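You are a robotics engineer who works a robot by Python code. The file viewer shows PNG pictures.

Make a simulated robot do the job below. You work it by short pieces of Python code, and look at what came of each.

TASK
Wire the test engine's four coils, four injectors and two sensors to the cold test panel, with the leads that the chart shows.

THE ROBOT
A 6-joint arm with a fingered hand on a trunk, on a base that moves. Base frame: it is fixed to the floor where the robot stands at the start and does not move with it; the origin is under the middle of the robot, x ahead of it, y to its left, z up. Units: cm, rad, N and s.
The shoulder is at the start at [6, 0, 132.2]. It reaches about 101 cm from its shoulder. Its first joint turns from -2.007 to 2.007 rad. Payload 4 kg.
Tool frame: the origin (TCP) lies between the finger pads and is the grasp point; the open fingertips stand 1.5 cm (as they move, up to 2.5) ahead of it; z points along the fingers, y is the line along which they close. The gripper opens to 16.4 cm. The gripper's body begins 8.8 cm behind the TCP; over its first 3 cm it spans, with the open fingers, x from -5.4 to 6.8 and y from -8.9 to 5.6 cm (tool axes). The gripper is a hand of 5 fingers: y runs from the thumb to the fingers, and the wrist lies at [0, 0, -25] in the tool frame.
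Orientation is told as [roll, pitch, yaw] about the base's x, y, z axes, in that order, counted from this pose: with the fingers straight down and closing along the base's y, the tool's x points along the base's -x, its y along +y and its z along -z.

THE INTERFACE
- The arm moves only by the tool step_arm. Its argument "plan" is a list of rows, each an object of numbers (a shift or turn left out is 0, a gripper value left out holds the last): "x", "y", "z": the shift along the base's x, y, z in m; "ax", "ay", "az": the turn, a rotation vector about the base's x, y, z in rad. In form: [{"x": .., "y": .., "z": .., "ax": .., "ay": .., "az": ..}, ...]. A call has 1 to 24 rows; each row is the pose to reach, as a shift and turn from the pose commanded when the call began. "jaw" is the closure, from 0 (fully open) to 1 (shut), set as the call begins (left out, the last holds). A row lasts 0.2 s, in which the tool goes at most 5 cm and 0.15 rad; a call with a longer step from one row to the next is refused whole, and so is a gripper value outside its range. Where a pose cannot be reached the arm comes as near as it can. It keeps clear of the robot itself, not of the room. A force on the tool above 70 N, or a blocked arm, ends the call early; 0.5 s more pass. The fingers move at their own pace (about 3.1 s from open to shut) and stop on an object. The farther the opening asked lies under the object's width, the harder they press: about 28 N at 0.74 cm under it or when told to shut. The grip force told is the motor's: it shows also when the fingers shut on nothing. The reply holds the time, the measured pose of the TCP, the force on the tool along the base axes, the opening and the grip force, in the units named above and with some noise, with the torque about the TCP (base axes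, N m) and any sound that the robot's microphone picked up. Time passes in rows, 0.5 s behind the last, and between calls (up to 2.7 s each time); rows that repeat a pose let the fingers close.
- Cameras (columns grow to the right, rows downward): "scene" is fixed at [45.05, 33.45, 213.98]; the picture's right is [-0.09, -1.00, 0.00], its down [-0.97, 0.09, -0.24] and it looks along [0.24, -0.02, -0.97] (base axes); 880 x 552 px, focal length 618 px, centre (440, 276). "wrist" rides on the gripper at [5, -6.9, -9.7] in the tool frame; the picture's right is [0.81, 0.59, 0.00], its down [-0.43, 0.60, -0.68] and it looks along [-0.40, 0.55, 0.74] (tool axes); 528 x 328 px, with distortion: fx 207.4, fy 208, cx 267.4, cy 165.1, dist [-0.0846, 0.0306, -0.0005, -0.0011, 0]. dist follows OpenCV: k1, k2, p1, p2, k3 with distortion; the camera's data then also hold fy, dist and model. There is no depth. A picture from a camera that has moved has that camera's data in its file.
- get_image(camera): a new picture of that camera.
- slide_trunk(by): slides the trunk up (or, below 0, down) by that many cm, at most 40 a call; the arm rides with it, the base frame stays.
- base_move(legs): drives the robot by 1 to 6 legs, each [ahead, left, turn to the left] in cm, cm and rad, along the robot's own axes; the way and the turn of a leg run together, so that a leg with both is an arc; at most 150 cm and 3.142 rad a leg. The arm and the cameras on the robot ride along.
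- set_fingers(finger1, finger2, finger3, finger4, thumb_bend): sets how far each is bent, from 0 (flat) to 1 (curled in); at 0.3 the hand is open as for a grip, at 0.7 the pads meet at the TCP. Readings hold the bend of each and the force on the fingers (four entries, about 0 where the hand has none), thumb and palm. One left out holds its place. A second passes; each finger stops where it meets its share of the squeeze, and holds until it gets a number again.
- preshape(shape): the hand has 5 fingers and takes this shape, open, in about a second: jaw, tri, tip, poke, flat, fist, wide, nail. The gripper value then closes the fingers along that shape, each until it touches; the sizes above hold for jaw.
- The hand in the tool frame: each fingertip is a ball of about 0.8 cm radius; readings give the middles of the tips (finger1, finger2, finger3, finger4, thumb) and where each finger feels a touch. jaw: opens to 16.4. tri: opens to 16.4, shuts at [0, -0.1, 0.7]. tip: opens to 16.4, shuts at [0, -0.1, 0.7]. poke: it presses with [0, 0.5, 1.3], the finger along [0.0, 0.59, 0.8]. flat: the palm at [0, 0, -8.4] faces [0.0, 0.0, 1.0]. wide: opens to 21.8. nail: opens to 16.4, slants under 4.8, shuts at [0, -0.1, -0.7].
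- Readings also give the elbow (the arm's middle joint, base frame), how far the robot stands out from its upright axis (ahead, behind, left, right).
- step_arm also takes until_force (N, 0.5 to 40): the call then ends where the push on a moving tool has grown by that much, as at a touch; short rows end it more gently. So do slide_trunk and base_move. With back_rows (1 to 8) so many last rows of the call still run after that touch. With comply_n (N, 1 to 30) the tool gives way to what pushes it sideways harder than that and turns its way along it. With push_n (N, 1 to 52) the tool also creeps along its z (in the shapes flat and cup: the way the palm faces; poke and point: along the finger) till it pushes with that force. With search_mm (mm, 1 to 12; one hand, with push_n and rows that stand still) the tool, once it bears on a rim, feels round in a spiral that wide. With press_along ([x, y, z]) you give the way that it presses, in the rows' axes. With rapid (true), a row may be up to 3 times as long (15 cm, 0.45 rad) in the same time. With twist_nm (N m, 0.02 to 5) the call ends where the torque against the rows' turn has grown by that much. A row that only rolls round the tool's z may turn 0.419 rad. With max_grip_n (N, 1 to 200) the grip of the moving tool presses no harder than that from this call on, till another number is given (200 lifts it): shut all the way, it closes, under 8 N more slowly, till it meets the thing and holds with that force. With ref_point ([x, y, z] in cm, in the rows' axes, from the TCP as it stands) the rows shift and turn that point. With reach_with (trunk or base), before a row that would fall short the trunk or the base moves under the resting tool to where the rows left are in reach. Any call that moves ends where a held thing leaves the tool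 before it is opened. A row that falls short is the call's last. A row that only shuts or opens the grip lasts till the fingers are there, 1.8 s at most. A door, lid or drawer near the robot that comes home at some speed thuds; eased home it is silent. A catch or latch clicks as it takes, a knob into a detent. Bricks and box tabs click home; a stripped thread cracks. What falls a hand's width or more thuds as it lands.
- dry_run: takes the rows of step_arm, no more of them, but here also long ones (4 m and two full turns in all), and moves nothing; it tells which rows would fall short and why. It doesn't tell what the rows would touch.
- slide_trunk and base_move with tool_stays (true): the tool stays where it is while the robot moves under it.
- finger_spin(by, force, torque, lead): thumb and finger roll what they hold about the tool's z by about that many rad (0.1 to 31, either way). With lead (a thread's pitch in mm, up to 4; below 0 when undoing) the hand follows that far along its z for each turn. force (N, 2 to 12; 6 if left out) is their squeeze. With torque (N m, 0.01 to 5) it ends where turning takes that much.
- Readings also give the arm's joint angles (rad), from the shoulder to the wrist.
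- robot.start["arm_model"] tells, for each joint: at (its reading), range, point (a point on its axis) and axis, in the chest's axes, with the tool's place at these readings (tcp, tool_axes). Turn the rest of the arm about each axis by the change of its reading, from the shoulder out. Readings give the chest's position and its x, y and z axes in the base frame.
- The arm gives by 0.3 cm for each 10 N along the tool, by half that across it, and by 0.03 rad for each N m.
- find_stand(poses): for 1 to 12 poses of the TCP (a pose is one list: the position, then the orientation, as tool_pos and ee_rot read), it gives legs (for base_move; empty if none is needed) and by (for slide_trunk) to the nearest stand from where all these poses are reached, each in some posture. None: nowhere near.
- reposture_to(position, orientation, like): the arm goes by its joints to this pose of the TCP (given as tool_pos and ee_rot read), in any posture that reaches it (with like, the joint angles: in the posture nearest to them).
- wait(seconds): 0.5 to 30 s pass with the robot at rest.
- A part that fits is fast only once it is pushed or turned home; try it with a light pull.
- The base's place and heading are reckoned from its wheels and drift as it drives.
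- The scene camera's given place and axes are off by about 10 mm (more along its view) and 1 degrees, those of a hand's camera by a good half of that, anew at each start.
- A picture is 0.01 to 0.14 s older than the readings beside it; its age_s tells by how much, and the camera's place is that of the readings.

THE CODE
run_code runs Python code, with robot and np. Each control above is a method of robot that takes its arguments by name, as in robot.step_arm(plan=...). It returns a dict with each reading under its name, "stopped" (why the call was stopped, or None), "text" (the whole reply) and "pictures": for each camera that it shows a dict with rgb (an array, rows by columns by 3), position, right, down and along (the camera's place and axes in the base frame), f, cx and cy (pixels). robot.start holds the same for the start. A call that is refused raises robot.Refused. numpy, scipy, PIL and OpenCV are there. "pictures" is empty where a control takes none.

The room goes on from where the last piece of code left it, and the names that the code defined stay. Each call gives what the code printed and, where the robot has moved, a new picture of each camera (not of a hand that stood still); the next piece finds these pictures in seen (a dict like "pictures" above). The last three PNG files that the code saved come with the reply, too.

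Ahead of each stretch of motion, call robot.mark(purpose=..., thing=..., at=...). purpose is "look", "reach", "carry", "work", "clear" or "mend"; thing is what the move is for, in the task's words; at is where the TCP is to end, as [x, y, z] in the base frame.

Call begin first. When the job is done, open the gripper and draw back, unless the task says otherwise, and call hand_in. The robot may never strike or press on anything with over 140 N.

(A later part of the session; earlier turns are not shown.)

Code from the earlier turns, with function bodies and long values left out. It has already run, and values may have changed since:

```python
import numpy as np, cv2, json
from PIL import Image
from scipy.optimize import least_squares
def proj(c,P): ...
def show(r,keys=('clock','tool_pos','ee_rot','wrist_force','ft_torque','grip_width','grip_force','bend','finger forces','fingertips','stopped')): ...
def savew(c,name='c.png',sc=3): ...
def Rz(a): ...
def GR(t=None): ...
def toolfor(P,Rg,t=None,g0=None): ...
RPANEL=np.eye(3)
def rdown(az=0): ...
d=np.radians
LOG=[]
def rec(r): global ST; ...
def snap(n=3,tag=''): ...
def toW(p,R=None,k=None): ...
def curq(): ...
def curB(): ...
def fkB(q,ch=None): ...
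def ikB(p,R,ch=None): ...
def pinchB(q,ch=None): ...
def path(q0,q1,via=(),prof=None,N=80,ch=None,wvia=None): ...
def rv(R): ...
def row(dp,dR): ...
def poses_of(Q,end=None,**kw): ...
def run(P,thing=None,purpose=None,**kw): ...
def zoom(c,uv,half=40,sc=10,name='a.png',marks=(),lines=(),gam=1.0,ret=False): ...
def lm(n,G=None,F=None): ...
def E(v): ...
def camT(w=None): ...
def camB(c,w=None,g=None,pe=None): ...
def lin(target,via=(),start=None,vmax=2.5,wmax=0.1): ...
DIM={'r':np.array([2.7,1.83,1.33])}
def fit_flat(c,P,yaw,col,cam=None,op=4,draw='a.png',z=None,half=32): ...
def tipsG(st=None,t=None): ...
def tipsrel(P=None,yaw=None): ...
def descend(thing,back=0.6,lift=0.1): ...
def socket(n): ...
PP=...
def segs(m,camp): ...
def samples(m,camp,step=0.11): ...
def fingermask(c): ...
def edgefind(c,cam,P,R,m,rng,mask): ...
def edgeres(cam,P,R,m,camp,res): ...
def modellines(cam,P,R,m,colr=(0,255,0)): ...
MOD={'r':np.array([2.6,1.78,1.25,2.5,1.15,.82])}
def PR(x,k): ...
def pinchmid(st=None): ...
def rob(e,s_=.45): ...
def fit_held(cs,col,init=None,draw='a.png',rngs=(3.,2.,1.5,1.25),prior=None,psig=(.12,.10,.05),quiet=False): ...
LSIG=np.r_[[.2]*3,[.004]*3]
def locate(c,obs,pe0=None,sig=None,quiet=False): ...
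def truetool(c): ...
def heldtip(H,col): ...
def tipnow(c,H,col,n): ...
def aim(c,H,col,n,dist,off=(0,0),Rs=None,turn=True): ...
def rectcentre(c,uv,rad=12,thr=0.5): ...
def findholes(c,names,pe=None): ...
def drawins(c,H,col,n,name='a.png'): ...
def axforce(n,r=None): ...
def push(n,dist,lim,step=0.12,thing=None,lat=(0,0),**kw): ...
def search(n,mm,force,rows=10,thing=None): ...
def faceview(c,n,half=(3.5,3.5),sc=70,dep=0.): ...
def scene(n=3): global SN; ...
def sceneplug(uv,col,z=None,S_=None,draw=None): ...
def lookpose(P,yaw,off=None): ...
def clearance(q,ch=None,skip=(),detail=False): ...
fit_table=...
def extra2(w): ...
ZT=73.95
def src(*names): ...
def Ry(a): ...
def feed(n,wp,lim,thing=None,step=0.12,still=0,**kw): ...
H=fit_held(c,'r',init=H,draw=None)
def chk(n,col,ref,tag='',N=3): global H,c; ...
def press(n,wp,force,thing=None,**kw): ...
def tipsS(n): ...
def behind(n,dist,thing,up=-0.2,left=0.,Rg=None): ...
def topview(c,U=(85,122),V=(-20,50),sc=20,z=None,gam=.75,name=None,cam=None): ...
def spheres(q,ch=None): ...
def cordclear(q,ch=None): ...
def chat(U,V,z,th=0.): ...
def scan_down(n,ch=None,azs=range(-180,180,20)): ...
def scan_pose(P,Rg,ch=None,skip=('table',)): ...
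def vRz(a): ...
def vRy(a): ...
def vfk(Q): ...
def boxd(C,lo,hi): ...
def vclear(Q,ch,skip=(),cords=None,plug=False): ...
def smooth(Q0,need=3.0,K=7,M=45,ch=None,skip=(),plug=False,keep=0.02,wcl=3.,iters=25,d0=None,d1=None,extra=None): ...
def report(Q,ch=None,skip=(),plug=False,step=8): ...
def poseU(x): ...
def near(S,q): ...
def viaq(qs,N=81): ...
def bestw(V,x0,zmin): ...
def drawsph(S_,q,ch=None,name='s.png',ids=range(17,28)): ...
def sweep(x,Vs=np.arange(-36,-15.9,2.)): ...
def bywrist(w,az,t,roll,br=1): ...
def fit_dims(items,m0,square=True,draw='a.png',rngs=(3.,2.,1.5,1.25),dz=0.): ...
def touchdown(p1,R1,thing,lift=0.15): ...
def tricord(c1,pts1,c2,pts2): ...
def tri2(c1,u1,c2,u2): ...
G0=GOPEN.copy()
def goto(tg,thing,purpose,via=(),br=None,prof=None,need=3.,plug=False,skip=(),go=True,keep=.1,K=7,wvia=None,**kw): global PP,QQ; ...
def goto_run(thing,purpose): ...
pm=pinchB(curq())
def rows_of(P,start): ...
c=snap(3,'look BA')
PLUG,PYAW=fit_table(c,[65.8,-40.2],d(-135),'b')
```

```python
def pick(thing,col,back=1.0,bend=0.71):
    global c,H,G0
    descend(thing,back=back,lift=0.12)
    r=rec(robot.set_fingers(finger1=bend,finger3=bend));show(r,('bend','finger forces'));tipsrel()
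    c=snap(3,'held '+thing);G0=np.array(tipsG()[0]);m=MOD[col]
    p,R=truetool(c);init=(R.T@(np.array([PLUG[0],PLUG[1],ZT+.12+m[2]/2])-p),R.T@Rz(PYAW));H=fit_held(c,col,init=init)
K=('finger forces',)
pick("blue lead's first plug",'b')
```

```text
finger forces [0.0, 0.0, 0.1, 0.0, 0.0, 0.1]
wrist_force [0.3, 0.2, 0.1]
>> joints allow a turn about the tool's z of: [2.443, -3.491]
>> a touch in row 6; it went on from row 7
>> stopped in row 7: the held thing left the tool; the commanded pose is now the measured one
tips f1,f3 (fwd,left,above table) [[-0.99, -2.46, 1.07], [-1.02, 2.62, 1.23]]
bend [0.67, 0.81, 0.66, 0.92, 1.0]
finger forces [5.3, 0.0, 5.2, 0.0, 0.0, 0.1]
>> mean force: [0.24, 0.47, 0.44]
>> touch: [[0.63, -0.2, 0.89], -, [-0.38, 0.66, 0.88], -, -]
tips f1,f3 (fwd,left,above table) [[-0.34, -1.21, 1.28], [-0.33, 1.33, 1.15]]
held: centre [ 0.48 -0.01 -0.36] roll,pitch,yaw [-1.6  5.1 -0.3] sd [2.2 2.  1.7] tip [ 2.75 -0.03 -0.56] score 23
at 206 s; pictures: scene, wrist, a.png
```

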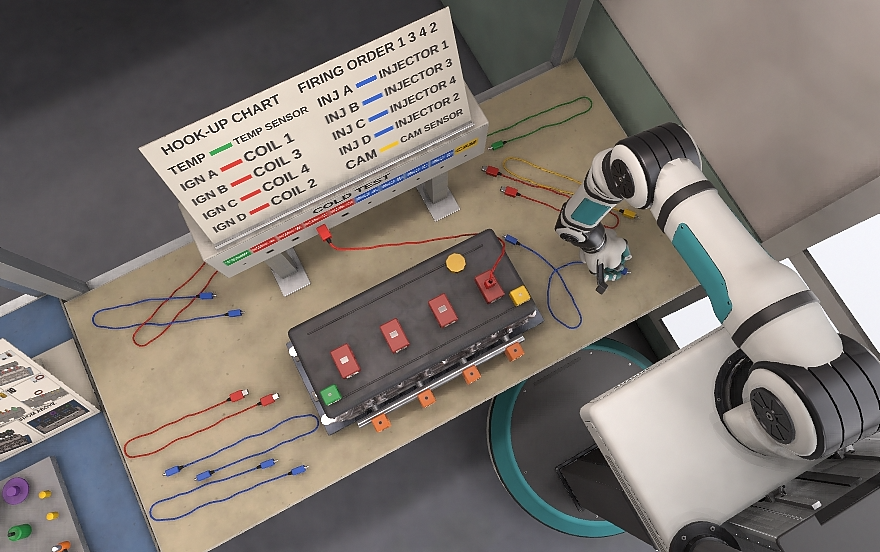

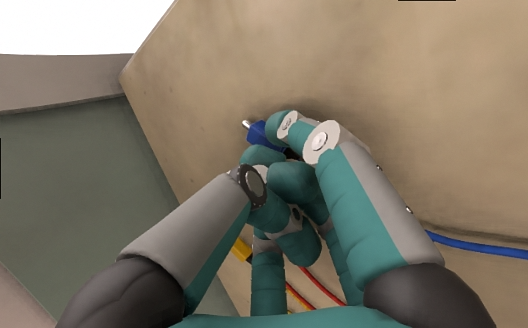

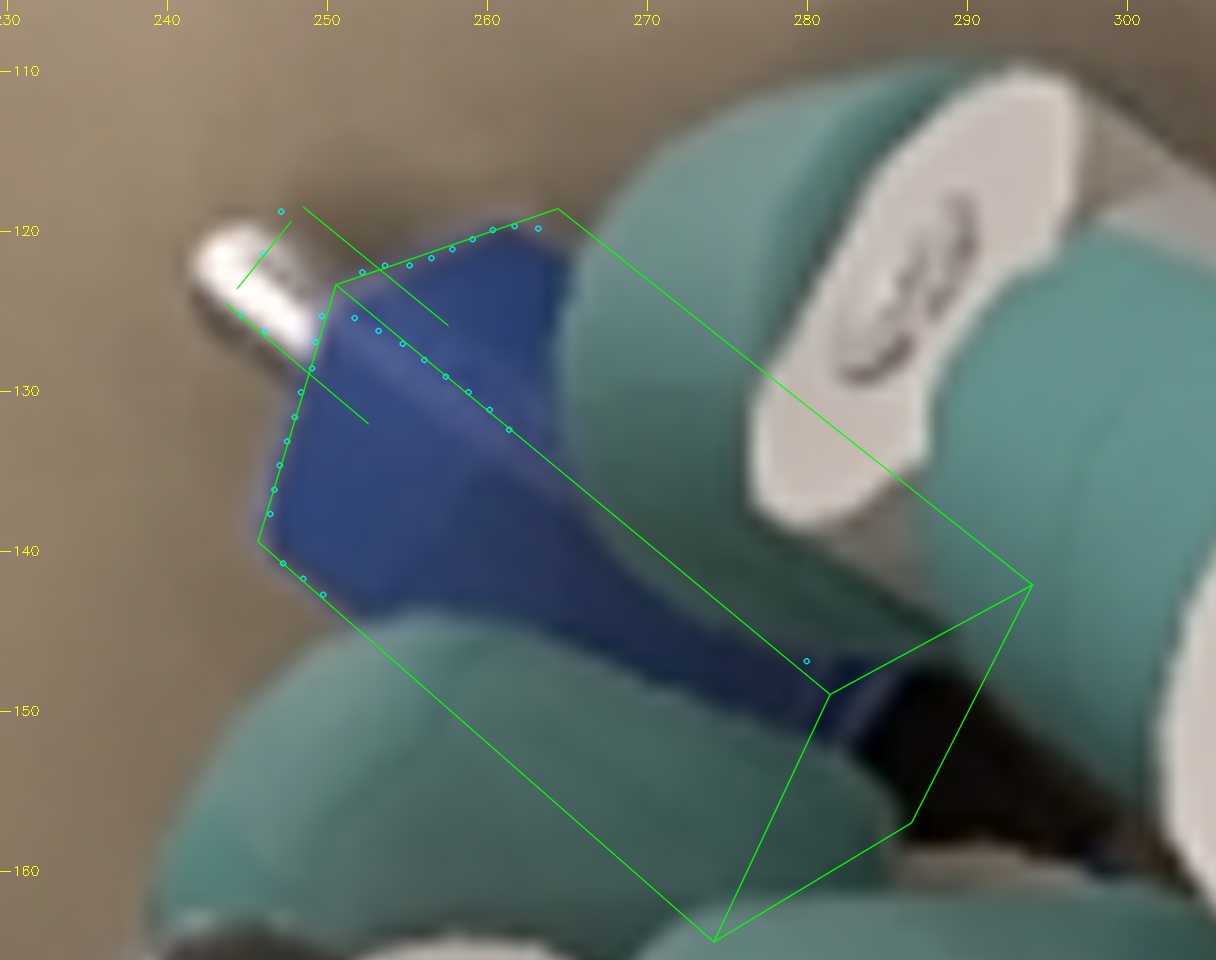

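```python
RB_=0.15
def segs(m,camp):
    L,W,H,tx,Ws,Hs=m[:6];rb=m[6] if len(m)>6 else RB_;out=[]
    def box(x0,x1,w,h,r,skipback,tag):
        lo=np.array([x0+(0 if skipback else r),-w/2+r,-h/2+r]);hi=np.array([x1-r,w/2-r,h/2-r]);I=np.eye(3)
        vis={(a,sg):(camp[a]>hi[a]+r if sg else camp[a]<lo[a]-r) for a in range(3) for sg in(0,1)}
        for a in range(3):
            b,c_=[k for k in range(3) if k!=a]
            for sb in(0,1):
                for sc in(0,1):
                    if skipback and ((b==0 and sb==0) or (c_==0 and sc==0)): continue
                    nv=vis[(b,sb)]+0+vis[(c_,sc)]
                    if nv==0: continue
                    A=np.zeros(3);A[b]=(lo,hi)[sb][b];A[c_]=(lo,hi)[sc][c_];B=A.copy();A[a]=lo[a];B[a]=hi[a]
                    dg=(I[b]*(2*sb-1)+I[c_]*(2*sc-1))*.7071
                    if nv==1: n=np.cross(I[a],camp-A);n=n/np.linalg.norm(n);n=n*np.sign(n@dg)
                    else: n=dg
                    out.append((A+r*n,B+r*n,tag,nv))
    box(-L/2,L/2,W,H,rb,False,'b')
    if Hs>0: box(L/2,tx,Ws,Hs,.05,True,'s')
    else:
        v=np.array([0,camp[1],camp[2]]);v/=np.linalg.norm(v);n=np.array([0,-v[2],v[1]]);r=Ws/2;T=np.array([tx,0,0]);sg_=1 if camp[0]<tx else -1
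        for sg in(1,-1): out.append((np.array([L/2,0,0])+sg*n*r,T-[.05,0,0]+sg*n*r,'s',1))
        arc=[T+(r-.03)*(np.sin(a)*n+sg_*np.cos(a)*v) for a in(-1.2,-.45,.45,1.2)]
        out+=[(a,b,'t',1) for a,b in zip(arc,arc[1:])]
    return out
def samples(m,camp,step=0.1):
    S=[]
    for j,(A,B,tag,nv) in enumerate(segs(m,camp)):
        ln=np.linalg.norm(B-A);mg=0.04 if tag!='t' else .05;n=max(2,int((ln-2*mg)/step))
        for u in np.linspace(mg/ln,1-mg/ln,n):
            P=A+(B-A)*u
            if tag!='b':
                hb=np.array(m[:3])/2+0.04;dv=camp-P;t1=(-hb-P)/dv;t2=(hb-P)/dv
                if np.minimum(t1,t2).max()<np.maximum(t1,t2).min() and np.maximum(t1,t2).min()>0: continue
            S.append((j,u,nv if tag=='b' or m[5]>0 else 3))
    return S
WEDGE={1:1.,2:.35,3:.35}
def edgefind(c,cam,P,R,m,rng,mask):
    camp=R.T@(cam['position']-P);sg=segs(m,camp);img=c.get('sq')
    if img is None: img=c['sq']=np.sqrt(c['rgb'].astype(np.float32)+6)
    res=[];ts=np.arange(-rng-.75,rng+.76,.25);ends=[proj(cam,P+np.array(s[:2])@R.T) for s in sg];SM=samples(m,camp)
    pts=proj(cam,P+np.array([sg[j][0]+(sg[j][1]-sg[j][0])*u for j,u,_ in SM])@R.T);ws=np.array([-.8,0,.8])
    for (j,u,nv),p in zip(SM,pts):
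        a,b=ends[j];t=(b-a)/np.linalg.norm(b-a);n=np.array([-t[1],t[0]])
        if not(3<p[0]<524 and 3<p[1]<324): continue
        if any(mask[int(round(q[1])),int(round(q[0]))] for q in(p,p+n*1.2,p-n*1.2)): continue
        xy=(p+ws[:,None,None]*t+ts[:,None]*n).astype(np.float32);pr=cv2.remap(img,xy[...,0],xy[...,1],cv2.INTER_LINEAR).mean(0)
        g=np.linalg.norm(pr[6:]-pr[:-6],axis=1);tt=ts[3:-3];k=int(np.argmax(g*np.exp(-tt**2/(2*(1.2*rng)**2))))
        if k in(0,len(g)-1) or g[k]<0.55: continue
        lo,hi=max(k-3,0),min(k+4,len(g));w=np.clip(g[lo:hi]-.75*g[k],0,None);off=(w*tt[lo:hi]).sum()/w.sum()
        res.append((j,u,p+off*n,n,min(1.,g[k]/2.)*WEDGE[nv]))
    return camp,res
idx={l['tag']:i for i,l in enumerate(LOG)}
its=[(LOG[idx['over Bu']],[98.76,1.83],d(-120.3)),(LOG[idx['over Bu']],[104.96,5.16],d(-120.2)),(LOG[idx['look BA']],[66.33,-40.77],d(-135.6))]
m,ps=fit_dims(its,np.array([2.72,1.4,1.4,2.3,.55,-1]),square=True,dz=.1)
```

```text
dims [ 2.76  1.36  1.36  2.25  0.51 -1.  ] poses [([98.77, 1.84], -120.6), ([104.96, 5.15], -120.8), ([66.32, -40.74], -137.8)] med 0.08
at 206 s; pictures: a.png
```

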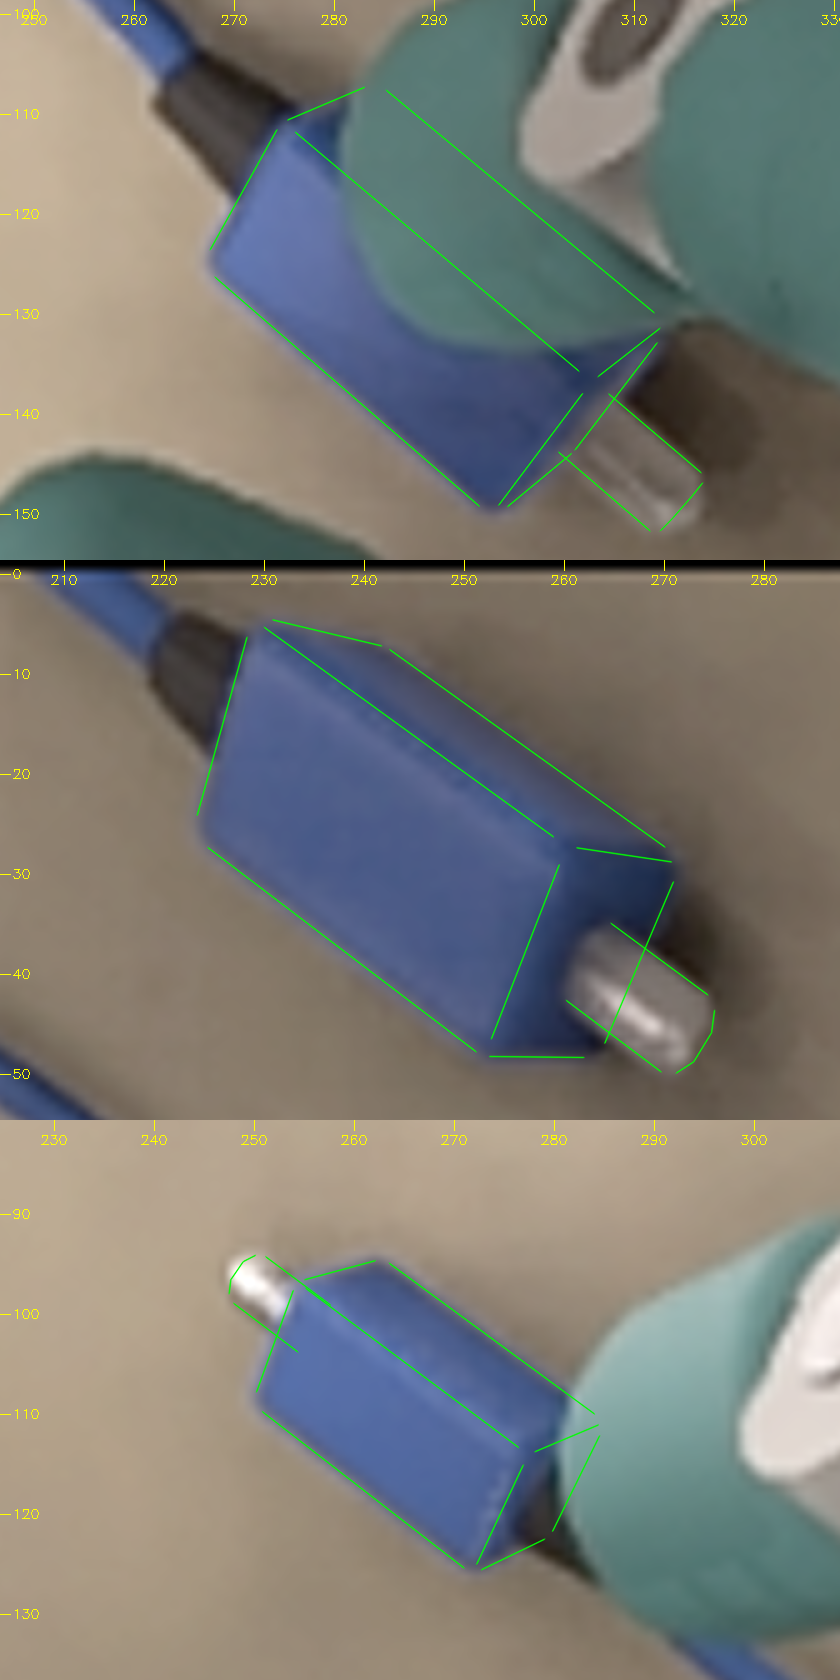

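```python
MOD['b']=np.array([2.77,1.37,1.37,2.3,.53,-1]);ZP=ZT+.1
def fit_dims_r(items,m0):
    x=np.r_[m0,np.concatenate([[P_[0],P_[1],y] for _,P_,y in items])]
    def PR(x,k): v=x[6+3*k:9+3*k];return np.array([v[0],v[1],ZP+x[2]/2]),Rz(v[2])
    cams=[camB(it[0]) for it in items];mk=[fingermask(it[0]) for it in items]
    for rng in(3,2,1.5,1.25):
        F=[edgefind(it[0],cams[k],*PR(x,k),x[:6],rng,mk[k]) for k,it in enumerate(items)]
        o=least_squares(lambda x:np.concatenate([rob(edgeres(cams[k],*PR(x,k),x[:6],*F[k])) for k in range(len(items))]+[(x[:6]-m0)*.5]),x);x=o.x
    print('dims',x[:6].round(2),'med',np.median(np.abs(o.fun)).round(2))
    Image.fromarray(np.vstack([zoom(it[0],proj(cams[k],PR(x,k)[0]),(42,26),9,None,ret=True,gam=.65,lines=modellines(cams[k],*PR(x,k),x[:6])) for k,it in enumerate(items)])).save('b.png');return x[:6]
l=LOG[idx['down R1b']];Pr,yr=fit_flat(l,[95.5,-27.6],d(47),'r',draw=None)
mr=fit_dims_r([(LOG[idx['look R1b']],[84.54,-31.95],d(-15.3)),(l,[84.54,-31.95],d(-15.3)),(l,Pr,yr)],np.array([2.7,1.8,1.25,2.55,1.2,.8]))
H=fit_held(c,'b',init=H,rngs=(4,3,2,1.5,1.25))
```

```text
flat fit [ 95.84 -27.46  74.53] yaw 43.0 n 61 med 0.13
dims [2.75 1.83 1.38 2.61 1.25 0.74] med 0.11
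held: centre [ 0.56  0.03 -0.45] roll,pitch,yaw [1.4 0.4 1.5] sd [3.  2.2 1.7] tip [ 2.86  0.08 -0.47] score 24
at 206 s; pictures: b.png, a.png
```

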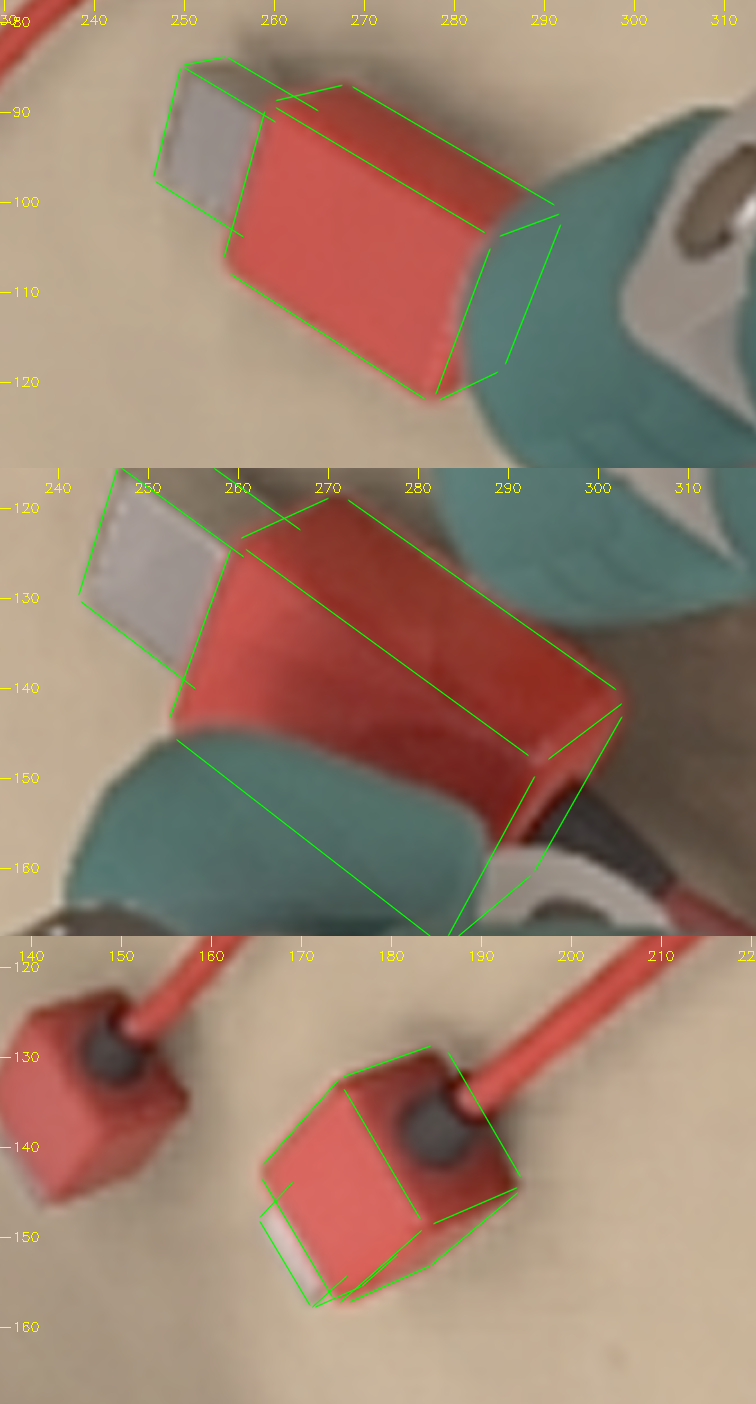

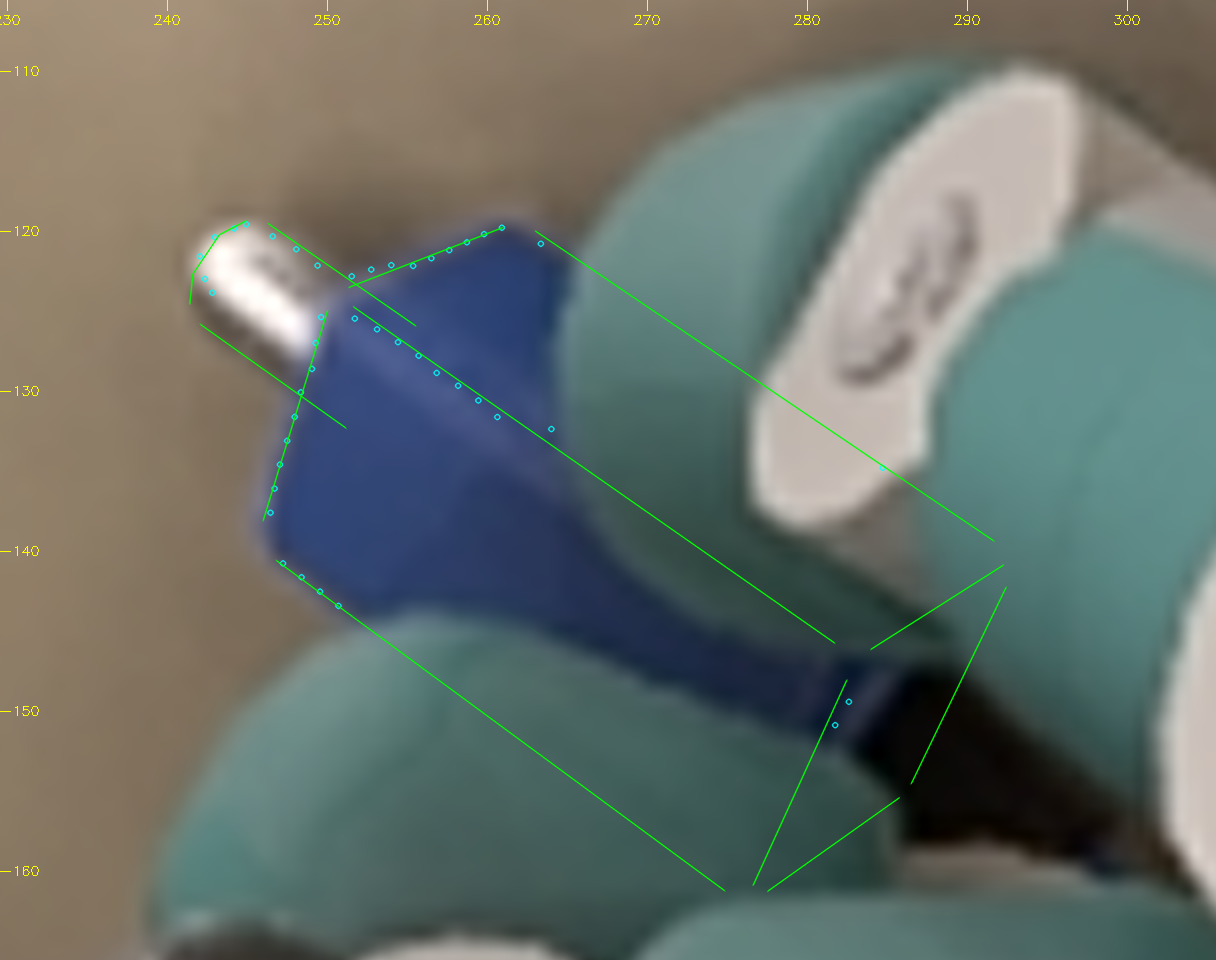

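```python
MOD['r']=np.array([2.77,1.81,1.38,2.6,1.21,.77]);DIM['r']=np.array([2.7,1.78,1.35])
AZ={'i4':-35}
def socket(n):
    if n[0]=='p': return lm(n),RPANEL
    return lm(n),rdown(d(AZ.get(n,0)))
def pre(n,col,dist=3.):
    S_,Rs=socket(n);t,Rp=heldtip(H,col);R=Rs@GR().T;return S_-Rs[:,0]*dist-R@t,R
goto(pre('i4','b'),"blue lead's plug to injector 4","carry",via=[PLUG*[1,1,0]+[0,0,81],(62,-31,93),(59,-17,97)],br=0,prof=[(.15,.02),(.8,.92)],plug=True,go=False)
```

```text
min clear 0.19 at 0 (sphere 4), margin 0.48, min|j6| 0.67, rows 34
[67, -41, 75]:0.2 [66, -40, 81]:2.5 [65, -38, 86]:3.0 [63, -34, 91]:3.0 [62, -29, 94]:3.3 [60, -24, 96]:3.2 [60, -17, 96]:3.0 [60, -12, 94]:2.9 [61, -8, 91]:2.8
[ 0.11  1.71  1.38 -0.82  0.67  0.57] -> [-1.36  1.41  1.94 -1.32  0.86 -2.26]
35 rows; every row is in reach
at 206 s; pictures: scene, wrist
```

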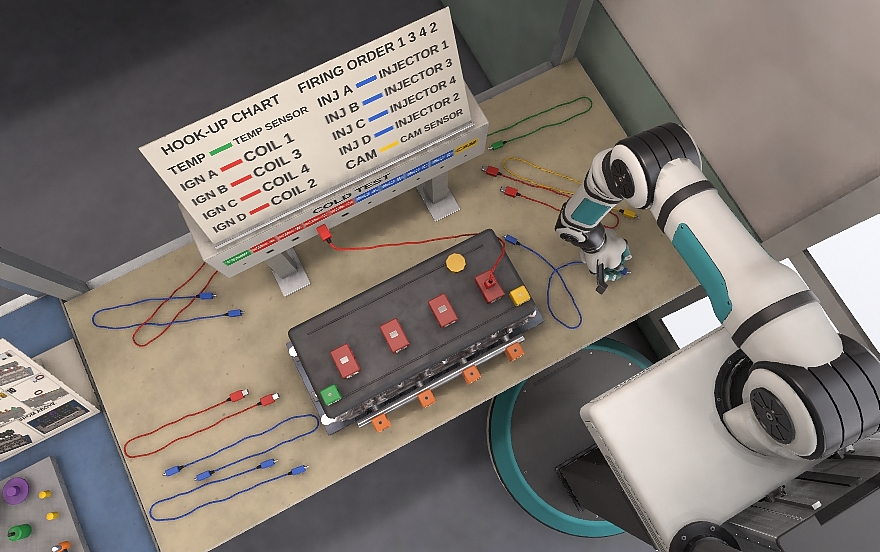

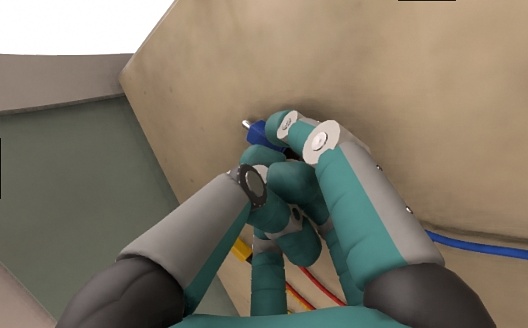

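```python
def turnlen(P):
    Rs=[curB()[1]]+[p[1] for p in P];return round(sum(np.linalg.norm(rv(b@a.T)) for a,b in zip(Rs,Rs[1:])),2),round(np.linalg.norm(rv(Rs[-1]@Rs[0].T)),2)
print(turnlen(PP))
for q in QQ[::10]:
    p,R,e,w=fkB(q);print(q.round(2),'plug dir',(R@GR()[:,0]).round(1),'wrist',w.round(0))
```

```text
(np.float64(4.49), np.float64(1.99))
[ 0.11  1.71  1.38 -0.82  0.67  0.57] plug dir [-0.7 -0.7 -0. ] wrist [ 78. -30.  96.]
[ 0.    1.61  1.52 -0.94  0.78  0.19] plug dir [-0.3 -1.   0.1] wrist [ 77. -25.  99.]
[-0.14  1.53  1.68 -1.02  0.86 -0.14] plug dir [ 0.2 -1.   0. ] wrist [ 74. -20. 102.]
[-0.39  1.45  1.85 -1.07  0.91 -0.52] plug dir [ 0.6 -0.8 -0.2] wrist [ 68. -13. 105.]
[-0.66  1.38  1.99 -1.08  0.89 -0.87] plug dir [ 0.8 -0.4 -0.4] wrist [ 61.  -7. 107.]
[-0.92  1.32  2.07 -1.07  0.85 -1.23] plug dir [ 0.7 -0.1 -0.7] wrist [ 55.  -3. 110.]
[-1.1   1.27  2.08 -1.09  0.81 -1.6 ] plug dir [ 0.5  0.1 -0.9] wrist [ 51.   1. 111.]
[-1.22  1.3   2.03 -1.15  0.8  -1.92] plug dir [ 0.2  0.2 -1. ] wrist [ 48.   4. 110.]
[-1.36  1.41  1.94 -1.32  0.86 -2.26] plug dir [ 0.  0. -1.] wrist [ 44.   4. 106.]
at 206 s; pictures: none, as the robot has not moved
```

```python
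def rotcost(Q,Pp,R): return np.concatenate([(np.diff(R,axis=-3)*28).reshape(R.shape[:-3]+(-1,9)),(np.diff(R,2,axis=-3)*40).reshape(R.shape[:-3]+(-1,9))],-2)
def goto(tg,thing,purpose,via=(),br=None,prof=None,need=3.,plug=False,skip=(),go=True,keep=.2,K=7,wvia=None,test=True,**kw):
    global QQ,PP
    q0=curq();S=ikB(*tg);q1=near(S,q0) if br is None else S[br]
    QQ=smooth(path(q0,q1,via=via,prof=prof,wvia=wvia),need=need,K=K,M=53,keep=keep,plug=plug,skip=skip,extra=rotcost,iters=40);report(QQ,skip=skip,plug=plug,step=10)
    PP=poses_of(QQ,end=tg,**kw);print(q0.round(2),'->',q1.round(2),'turn',[float(v) for v in turnlen(PP)])
    if not test: return
    idx=np.unique(np.linspace(0,len(PP)-1,min(24,len(PP))).round().astype(int));t=robot.dry_run(plan=rows_of([PP[i] for i in idx],curB()))['text'].split('\n')[0];print(len(PP),'rows;',t[:300])
    if go and t.startswith('every row'): return goto_run(thing,purpose)
for br in(0,1):
    goto(pre('i4','b'),"blue lead's plug to injector 4","carry",via=[PLUG*[1,1,0]+[0,0,81],(62,-31,93),(59,-17,97)],br=br,prof=[(.15,.02),(.8,.92)],plug=True,test=False)
    for q in QQ[::16]:
        p,R,e,w=fkB(q);print('  ',q.round(2),'plug dir',(R@GR()[:,0]).round(1),'wrist',w.round(0))
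```

```text
min clear 0.19 at 0 (sphere 4), margin 0.22, min|j6| 0.67, rows 33
[67, -41, 75]:0.2 [66, -41, 80]:2.3 [65, -39, 87]:3.2 [63, -35, 93]:2.9 [61, -30, 96]:3.0 [60, -24, 97]:3.1 [60, -17, 96]:3.0 [60, -12, 94]:3.0 [61, -8, 91]:2.8
[ 0.11  1.71  1.38 -0.82  0.67  0.57] -> [-1.36  1.41  1.94 -1.32  0.86 -2.26] turn [4.36, 1.99]
   [ 0.11  1.71  1.38 -0.82  0.67  0.57] plug dir [-0.7 -0.7 -0. ] wrist [ 78. -30.  96.]
   [-0.05  1.61  1.51 -0.88  0.95 -0.02] plug dir [-0.1 -1.   0.2] wrist [ 77. -23. 100.]
   [-0.41  1.45  1.8  -0.91  1.09 -0.53] plug dir [ 0.6 -0.8 -0. ] wrist [ 69. -11. 105.]
   [-0.9   1.49  1.83 -0.83  1.18 -1.1 ] plug dir [ 0.8 -0.4 -0.4] wrist [ 57.  -0. 104.]
   [-1.27  1.47  1.83 -0.93  1.14 -1.77] plug dir [ 0.6 -0.  -0.8] wrist [ 46.   6. 104.]
   [-1.36  1.41  1.94 -1.32  0.86 -2.26] plug dir [ 0.  0. -1.] wrist [ 44.   4. 106.]
min clear 0.19 at 0 (sphere 4), margin 0.15, min|j6| 0.01, rows 18
[67, -41, 75]:0.2 [66, -41, 80]:2.7 [66, -39, 86]:7.8 [64, -34, 90]:9.2 [62, -28, 93]:6.3 [62, -23, 96]:3.1 [62, -15, 97]:3.0 [61, -10, 96]:2.9 [61, -8, 91]:2.8
[ 0.11  1.71  1.38 -0.82  0.67  0.57] -> [-1.36  1.41  1.94  1.82 -0.86  0.88] turn [2.22, 1.99]
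   [ 0.11  1.71  1.38 -0.82  0.67  0.57] plug dir [-0.7 -0.7 -0. ] wrist [ 78. -30.  96.]
   [ 0.28  1.39  1.76 -0.65  0.41  0.57] plug dir [-0.9 -0.4 -0.2] wrist [ 75. -36. 107.]
   [ 0.25  1.11  2.17 -0.2   0.05  0.47] plug dir [-0.9 -0.1 -0.4] wrist [ 68. -33. 117.]
   [-0.23  0.99  2.41  0.54 -0.28  0.5 ] plug dir [-0.8  0.  -0.6] wrist [ 62. -20. 121.]
   [-0.92  1.02  2.33  1.39 -0.48  0.62] plug dir [-0.5  0.  -0.9] wrist [ 54.  -4. 120.]
   [-1.36  1.41  1.94  1.82 -0.86  0.88] plug dir [ 0.  0. -1.] wrist [ 44.   4. 106.]
at 206 s; pictures: none, as the robot has not moved
```

```python
goto(pre('i4','b'),"blue lead's plug to injector 4","carry",via=[PLUG*[1,1,0]+[0,0,81],(62,-31,93),(59,-17,97)],br=1,prof=[(.15,.02),(.8,.92)],plug=True,vmax=3.5,wmax=.12)
c=snap(3,'pre i4');savew(c,'c.png',3);H=fit_held(c,'b',init=H,rngs=(4,3,2,1.5,1.25));print(proj(camB(c),np.array([lm(n) for n in('i4','cam','c4')])).round(1))
```

```text
min clear 0.19 at 0 (sphere 4), margin 0.15, min|j6| 0.01, rows 18
[67, -41, 75]:0.2 [66, -41, 80]:2.7 [66, -39, 86]:7.8 [64, -34, 90]:9.2 [62, -28, 93]:6.3 [62, -23, 96]:3.1 [62, -15, 97]:3.0 [61, -10, 96]:2.9 [61, -8, 91]:2.8
[ 0.11  1.71  1.38 -0.82  0.67  0.57] -> [-1.36  1.41  1.94  1.82 -0.86  0.88] turn [2.22, 1.99]
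20 rows; every row is in reach
at [-1.36  1.41  1.94  1.82 -0.86  0.89] off [-0.1   0.15 -0.09] fingers 5.2 5.2 []
held: centre [ 0.6  -0.06 -0.33] roll,pitch,yaw [-9.7 -3.4  0.2] sd [2.1 1.9 1.7] tip [ 2.9  -0.04 -0.19] score 26
[[216.3 101.8]
 [378.8 131. ]
 [436.9  63.9]]
at 213 s; pictures: scene, wrist, c.png, a.png
```

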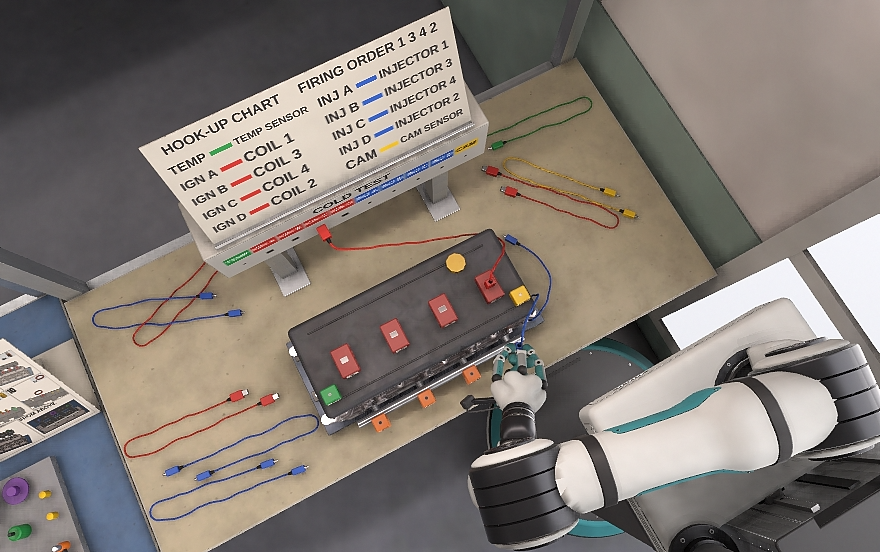

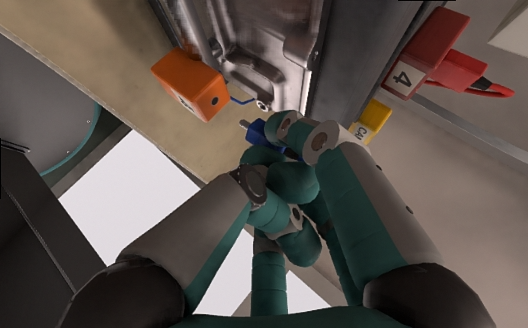

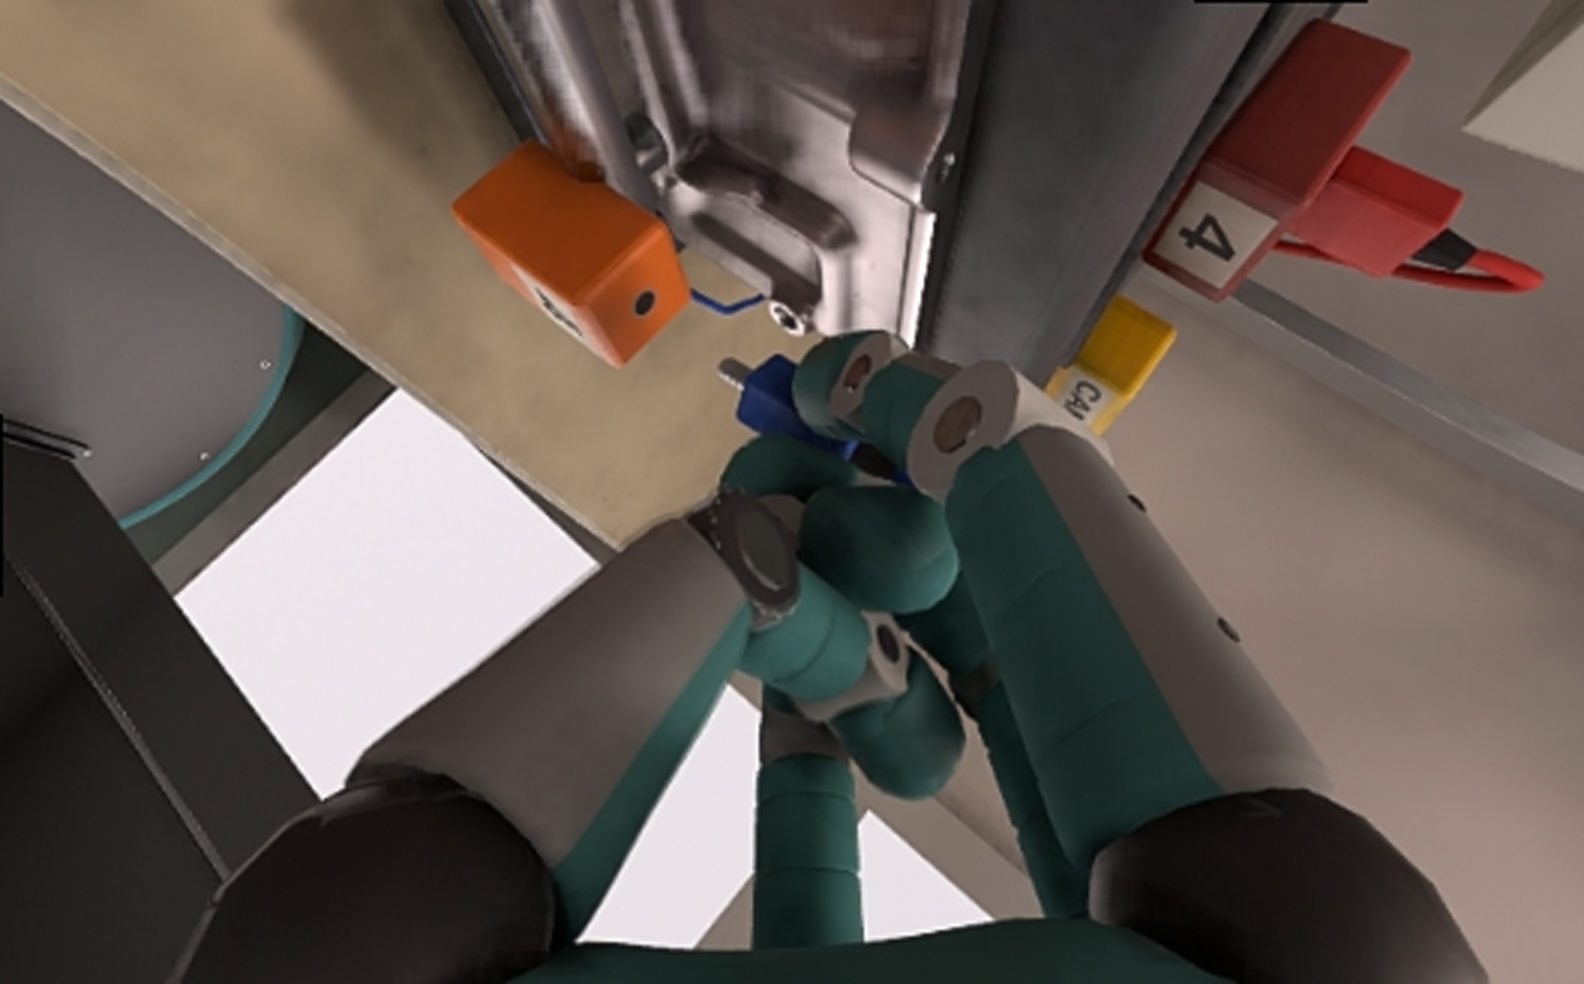

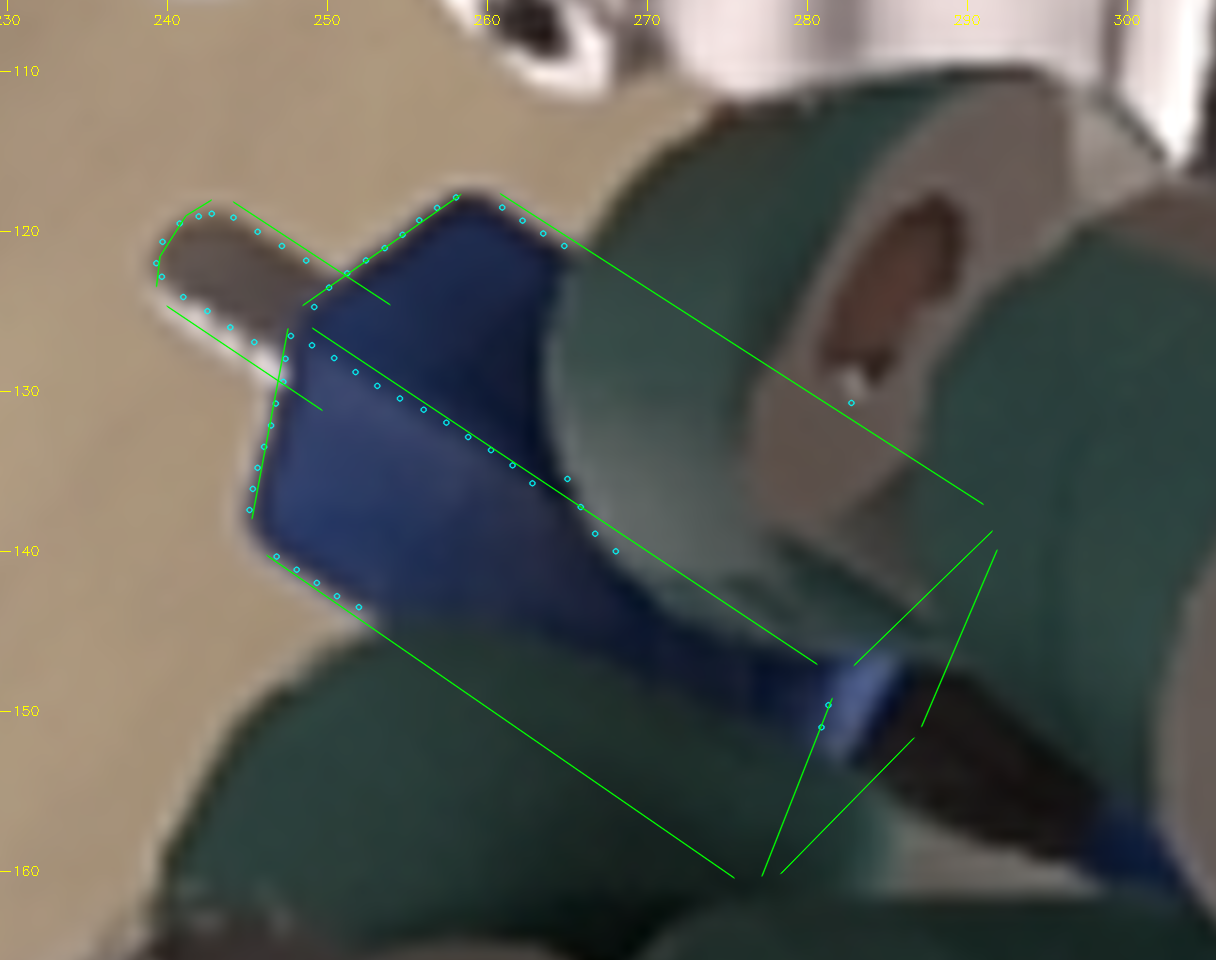

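```python
def aim(c,H,col,n,dist,off=(0,0),Rs=None,turn=True,frac=1.):
    """pose to command (bench frame, as measured) that puts the tip dist before the socket"""
    p,R=truetool(c);t,Rp=heldtip(H,col);S_,Rs0=socket(n);Rs=Rs0 if Rs is None else Rs
    if not turn: Rn=R
    elif col=='r': Rn=E(frac*rv(Rs@Rp.T@R.T))@R
    else:
        a=R@Rp[:,0];ax=np.cross(a,Rs[:,0]);Rn=E(frac*ax/max(np.linalg.norm(ax),1e-9)*np.arcsin(np.linalg.norm(ax)))@R
    pn=S_+Rs0@[-dist,off[0],off[1]]-Rn@t;pm,Rm=curB();return pm+(pn-p),Rn@R.T@Rm
def hover(n,col,dist=.5,thing=None,**kw):
    tg=aim(c,H,col,n,dist,**kw);ax=socket(n)[1][:,0];P=lin((tg[0]-.7*ax,tg[1]),vmax=1.2,wmax=.06)+[(tg[0]-.3*ax,tg[1]),tg]
    return run(P,thing,"carry")
def holespot(c,n,pe=None,rad=None):
    cam=camB(c,pe=pe);uv=proj(cam,lm(n));q,a=rectcentre(c,uv,rad or 11);print(n,q.round(1),'pred',uv.round(1),'area',a);return q
locate(c,{'i4':holespot(c,'i4')});tipnow(c,H,'b','i4');pe=c['pe']
hover('i4','b',thing="blue lead's plug to injector 4")
c=snap(4,'hover i4');H=fit_held(c,'b',init=H,draw=None,rngs=(2,1.5,1.25));c['pe']=pe;tipnow(c,H,'b','i4')
def drawins(c,H,col,n,name='a.png'):
    cam=camB(c,pe=c.get('pe'));S_,Rs=socket(n)
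    if col=='r': V=proj(cam,S_+np.array([[0,.64,.44],[0,-.64,.44],[0,-.64,-.44],[0,.64,-.44]])@Rs.T)
    else: V=proj(cam,S_+np.array([[0,np.cos(a),np.sin(a)] for a in np.arange(16)*np.pi/8])*(MOD[col][4]/2+.05)@Rs.T)
    zoom(c,(252,127),(34,25),18,name,gam=.7,lines=modellines(camT(),H[0],H[1],MOD[col])+[(V[k],V[k-1],(0,255,255)) for k in range(len(V))])
drawins(c,H,'b','i4')
```

```text
i4 [214.3 100.6] pred [216.3 101.8] area 40.75
pose error [ 0.04 -0.09  0.13] [-0.02 -0.01 -0.  ] res [0. 0.]
tip in socket frame (along,left,up) [-3.01 -0.15  0.27] roll,pitch,yaw [-9.9 -3.4  0.1]
held: centre [ 0.63 -0.06 -0.27] roll,pitch,yaw [-9.9 -4.4 -0.5] sd [2.1 1.9 1.7] tip [ 2.92 -0.06 -0.09] score 25
tip in socket frame (along,left,up) [-0.51  0.09 -0.06] roll,pitch,yaw [-9.9 -0.9 -0.5]
at 217 s; pictures: scene, wrist, a.png
```

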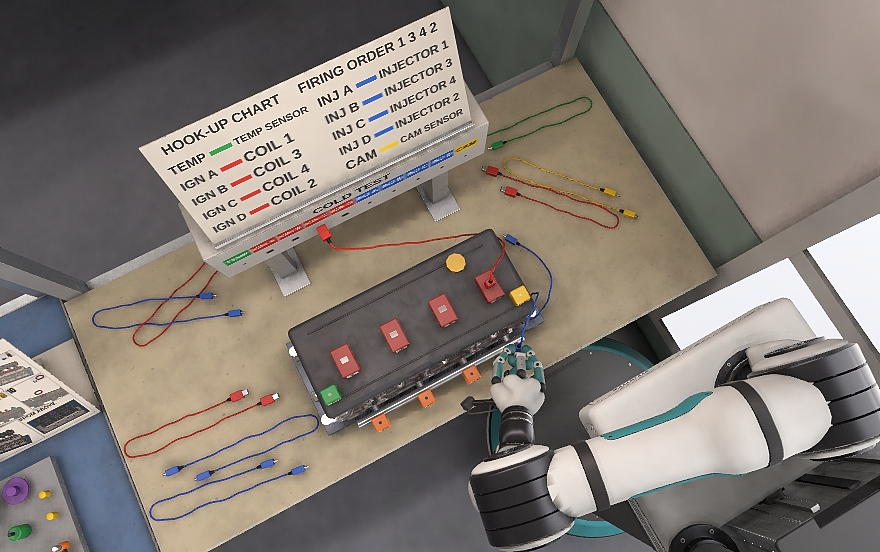

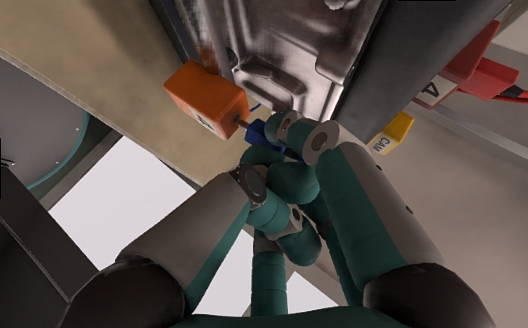

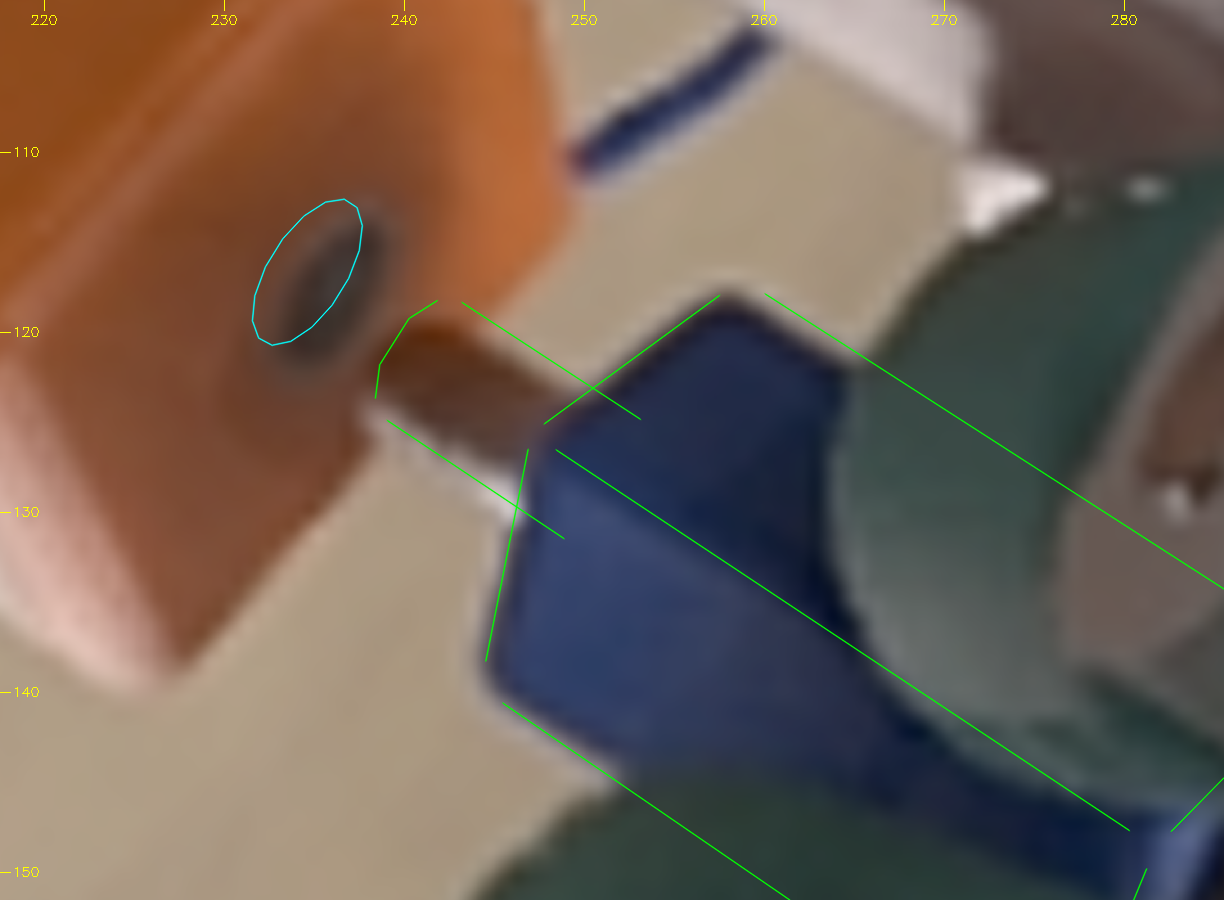

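```python
locate(c,{'i4':(236.0,118.0)},pe,sig=np.r_[[.06]*3,LSIG[3:]]);e,a=tipnow(c,H,'b','i4')
lat=(-e[1]-0.02,-e[2]-0.02);feed('i4',[(min(.15,-e[0]/2),*lat),(-e[0]+.85,*lat)],3.0,"blue lead's plug into injector 4",step=.14)
pe=c['pe'];c=snap(4,'feed i4');H=fit_held(c,'b',init=H,draw=None,rngs=(2,1.5,1.25));c['pe']=pe;tipnow(c,H,'b','i4');drawins(c,H,'b','i4')
```

```text
pose error [ 0.05 -0.03  0.03] [0.05 0.01 0.01] res [-0.1 -0.1]
tip in socket frame (along,left,up) [-0.41  0.04 -0.03] roll,pitch,yaw [-10.   -1.   -0.5]
moved [ 0.4   0.   -0.04] force [0.3 0.1 0.2] fingers 5.4 5.2 ['stopped in row 8: the force on the tool changed by as much as was asked; the commanded pos']
held: centre [ 0.71 -0.05 -0.3 ] roll,pitch,yaw [-8.  -5.4 -0.4] sd [2.6 2.  1.7] tip [ 3.   -0.05 -0.09] score 24
tip in socket frame (along,left,up) [ 0.06  0.03 -0.13] roll,pitch,yaw [-8.1 -1.9 -0.5]
at 219 s; pictures: scene, wrist, a.png
```

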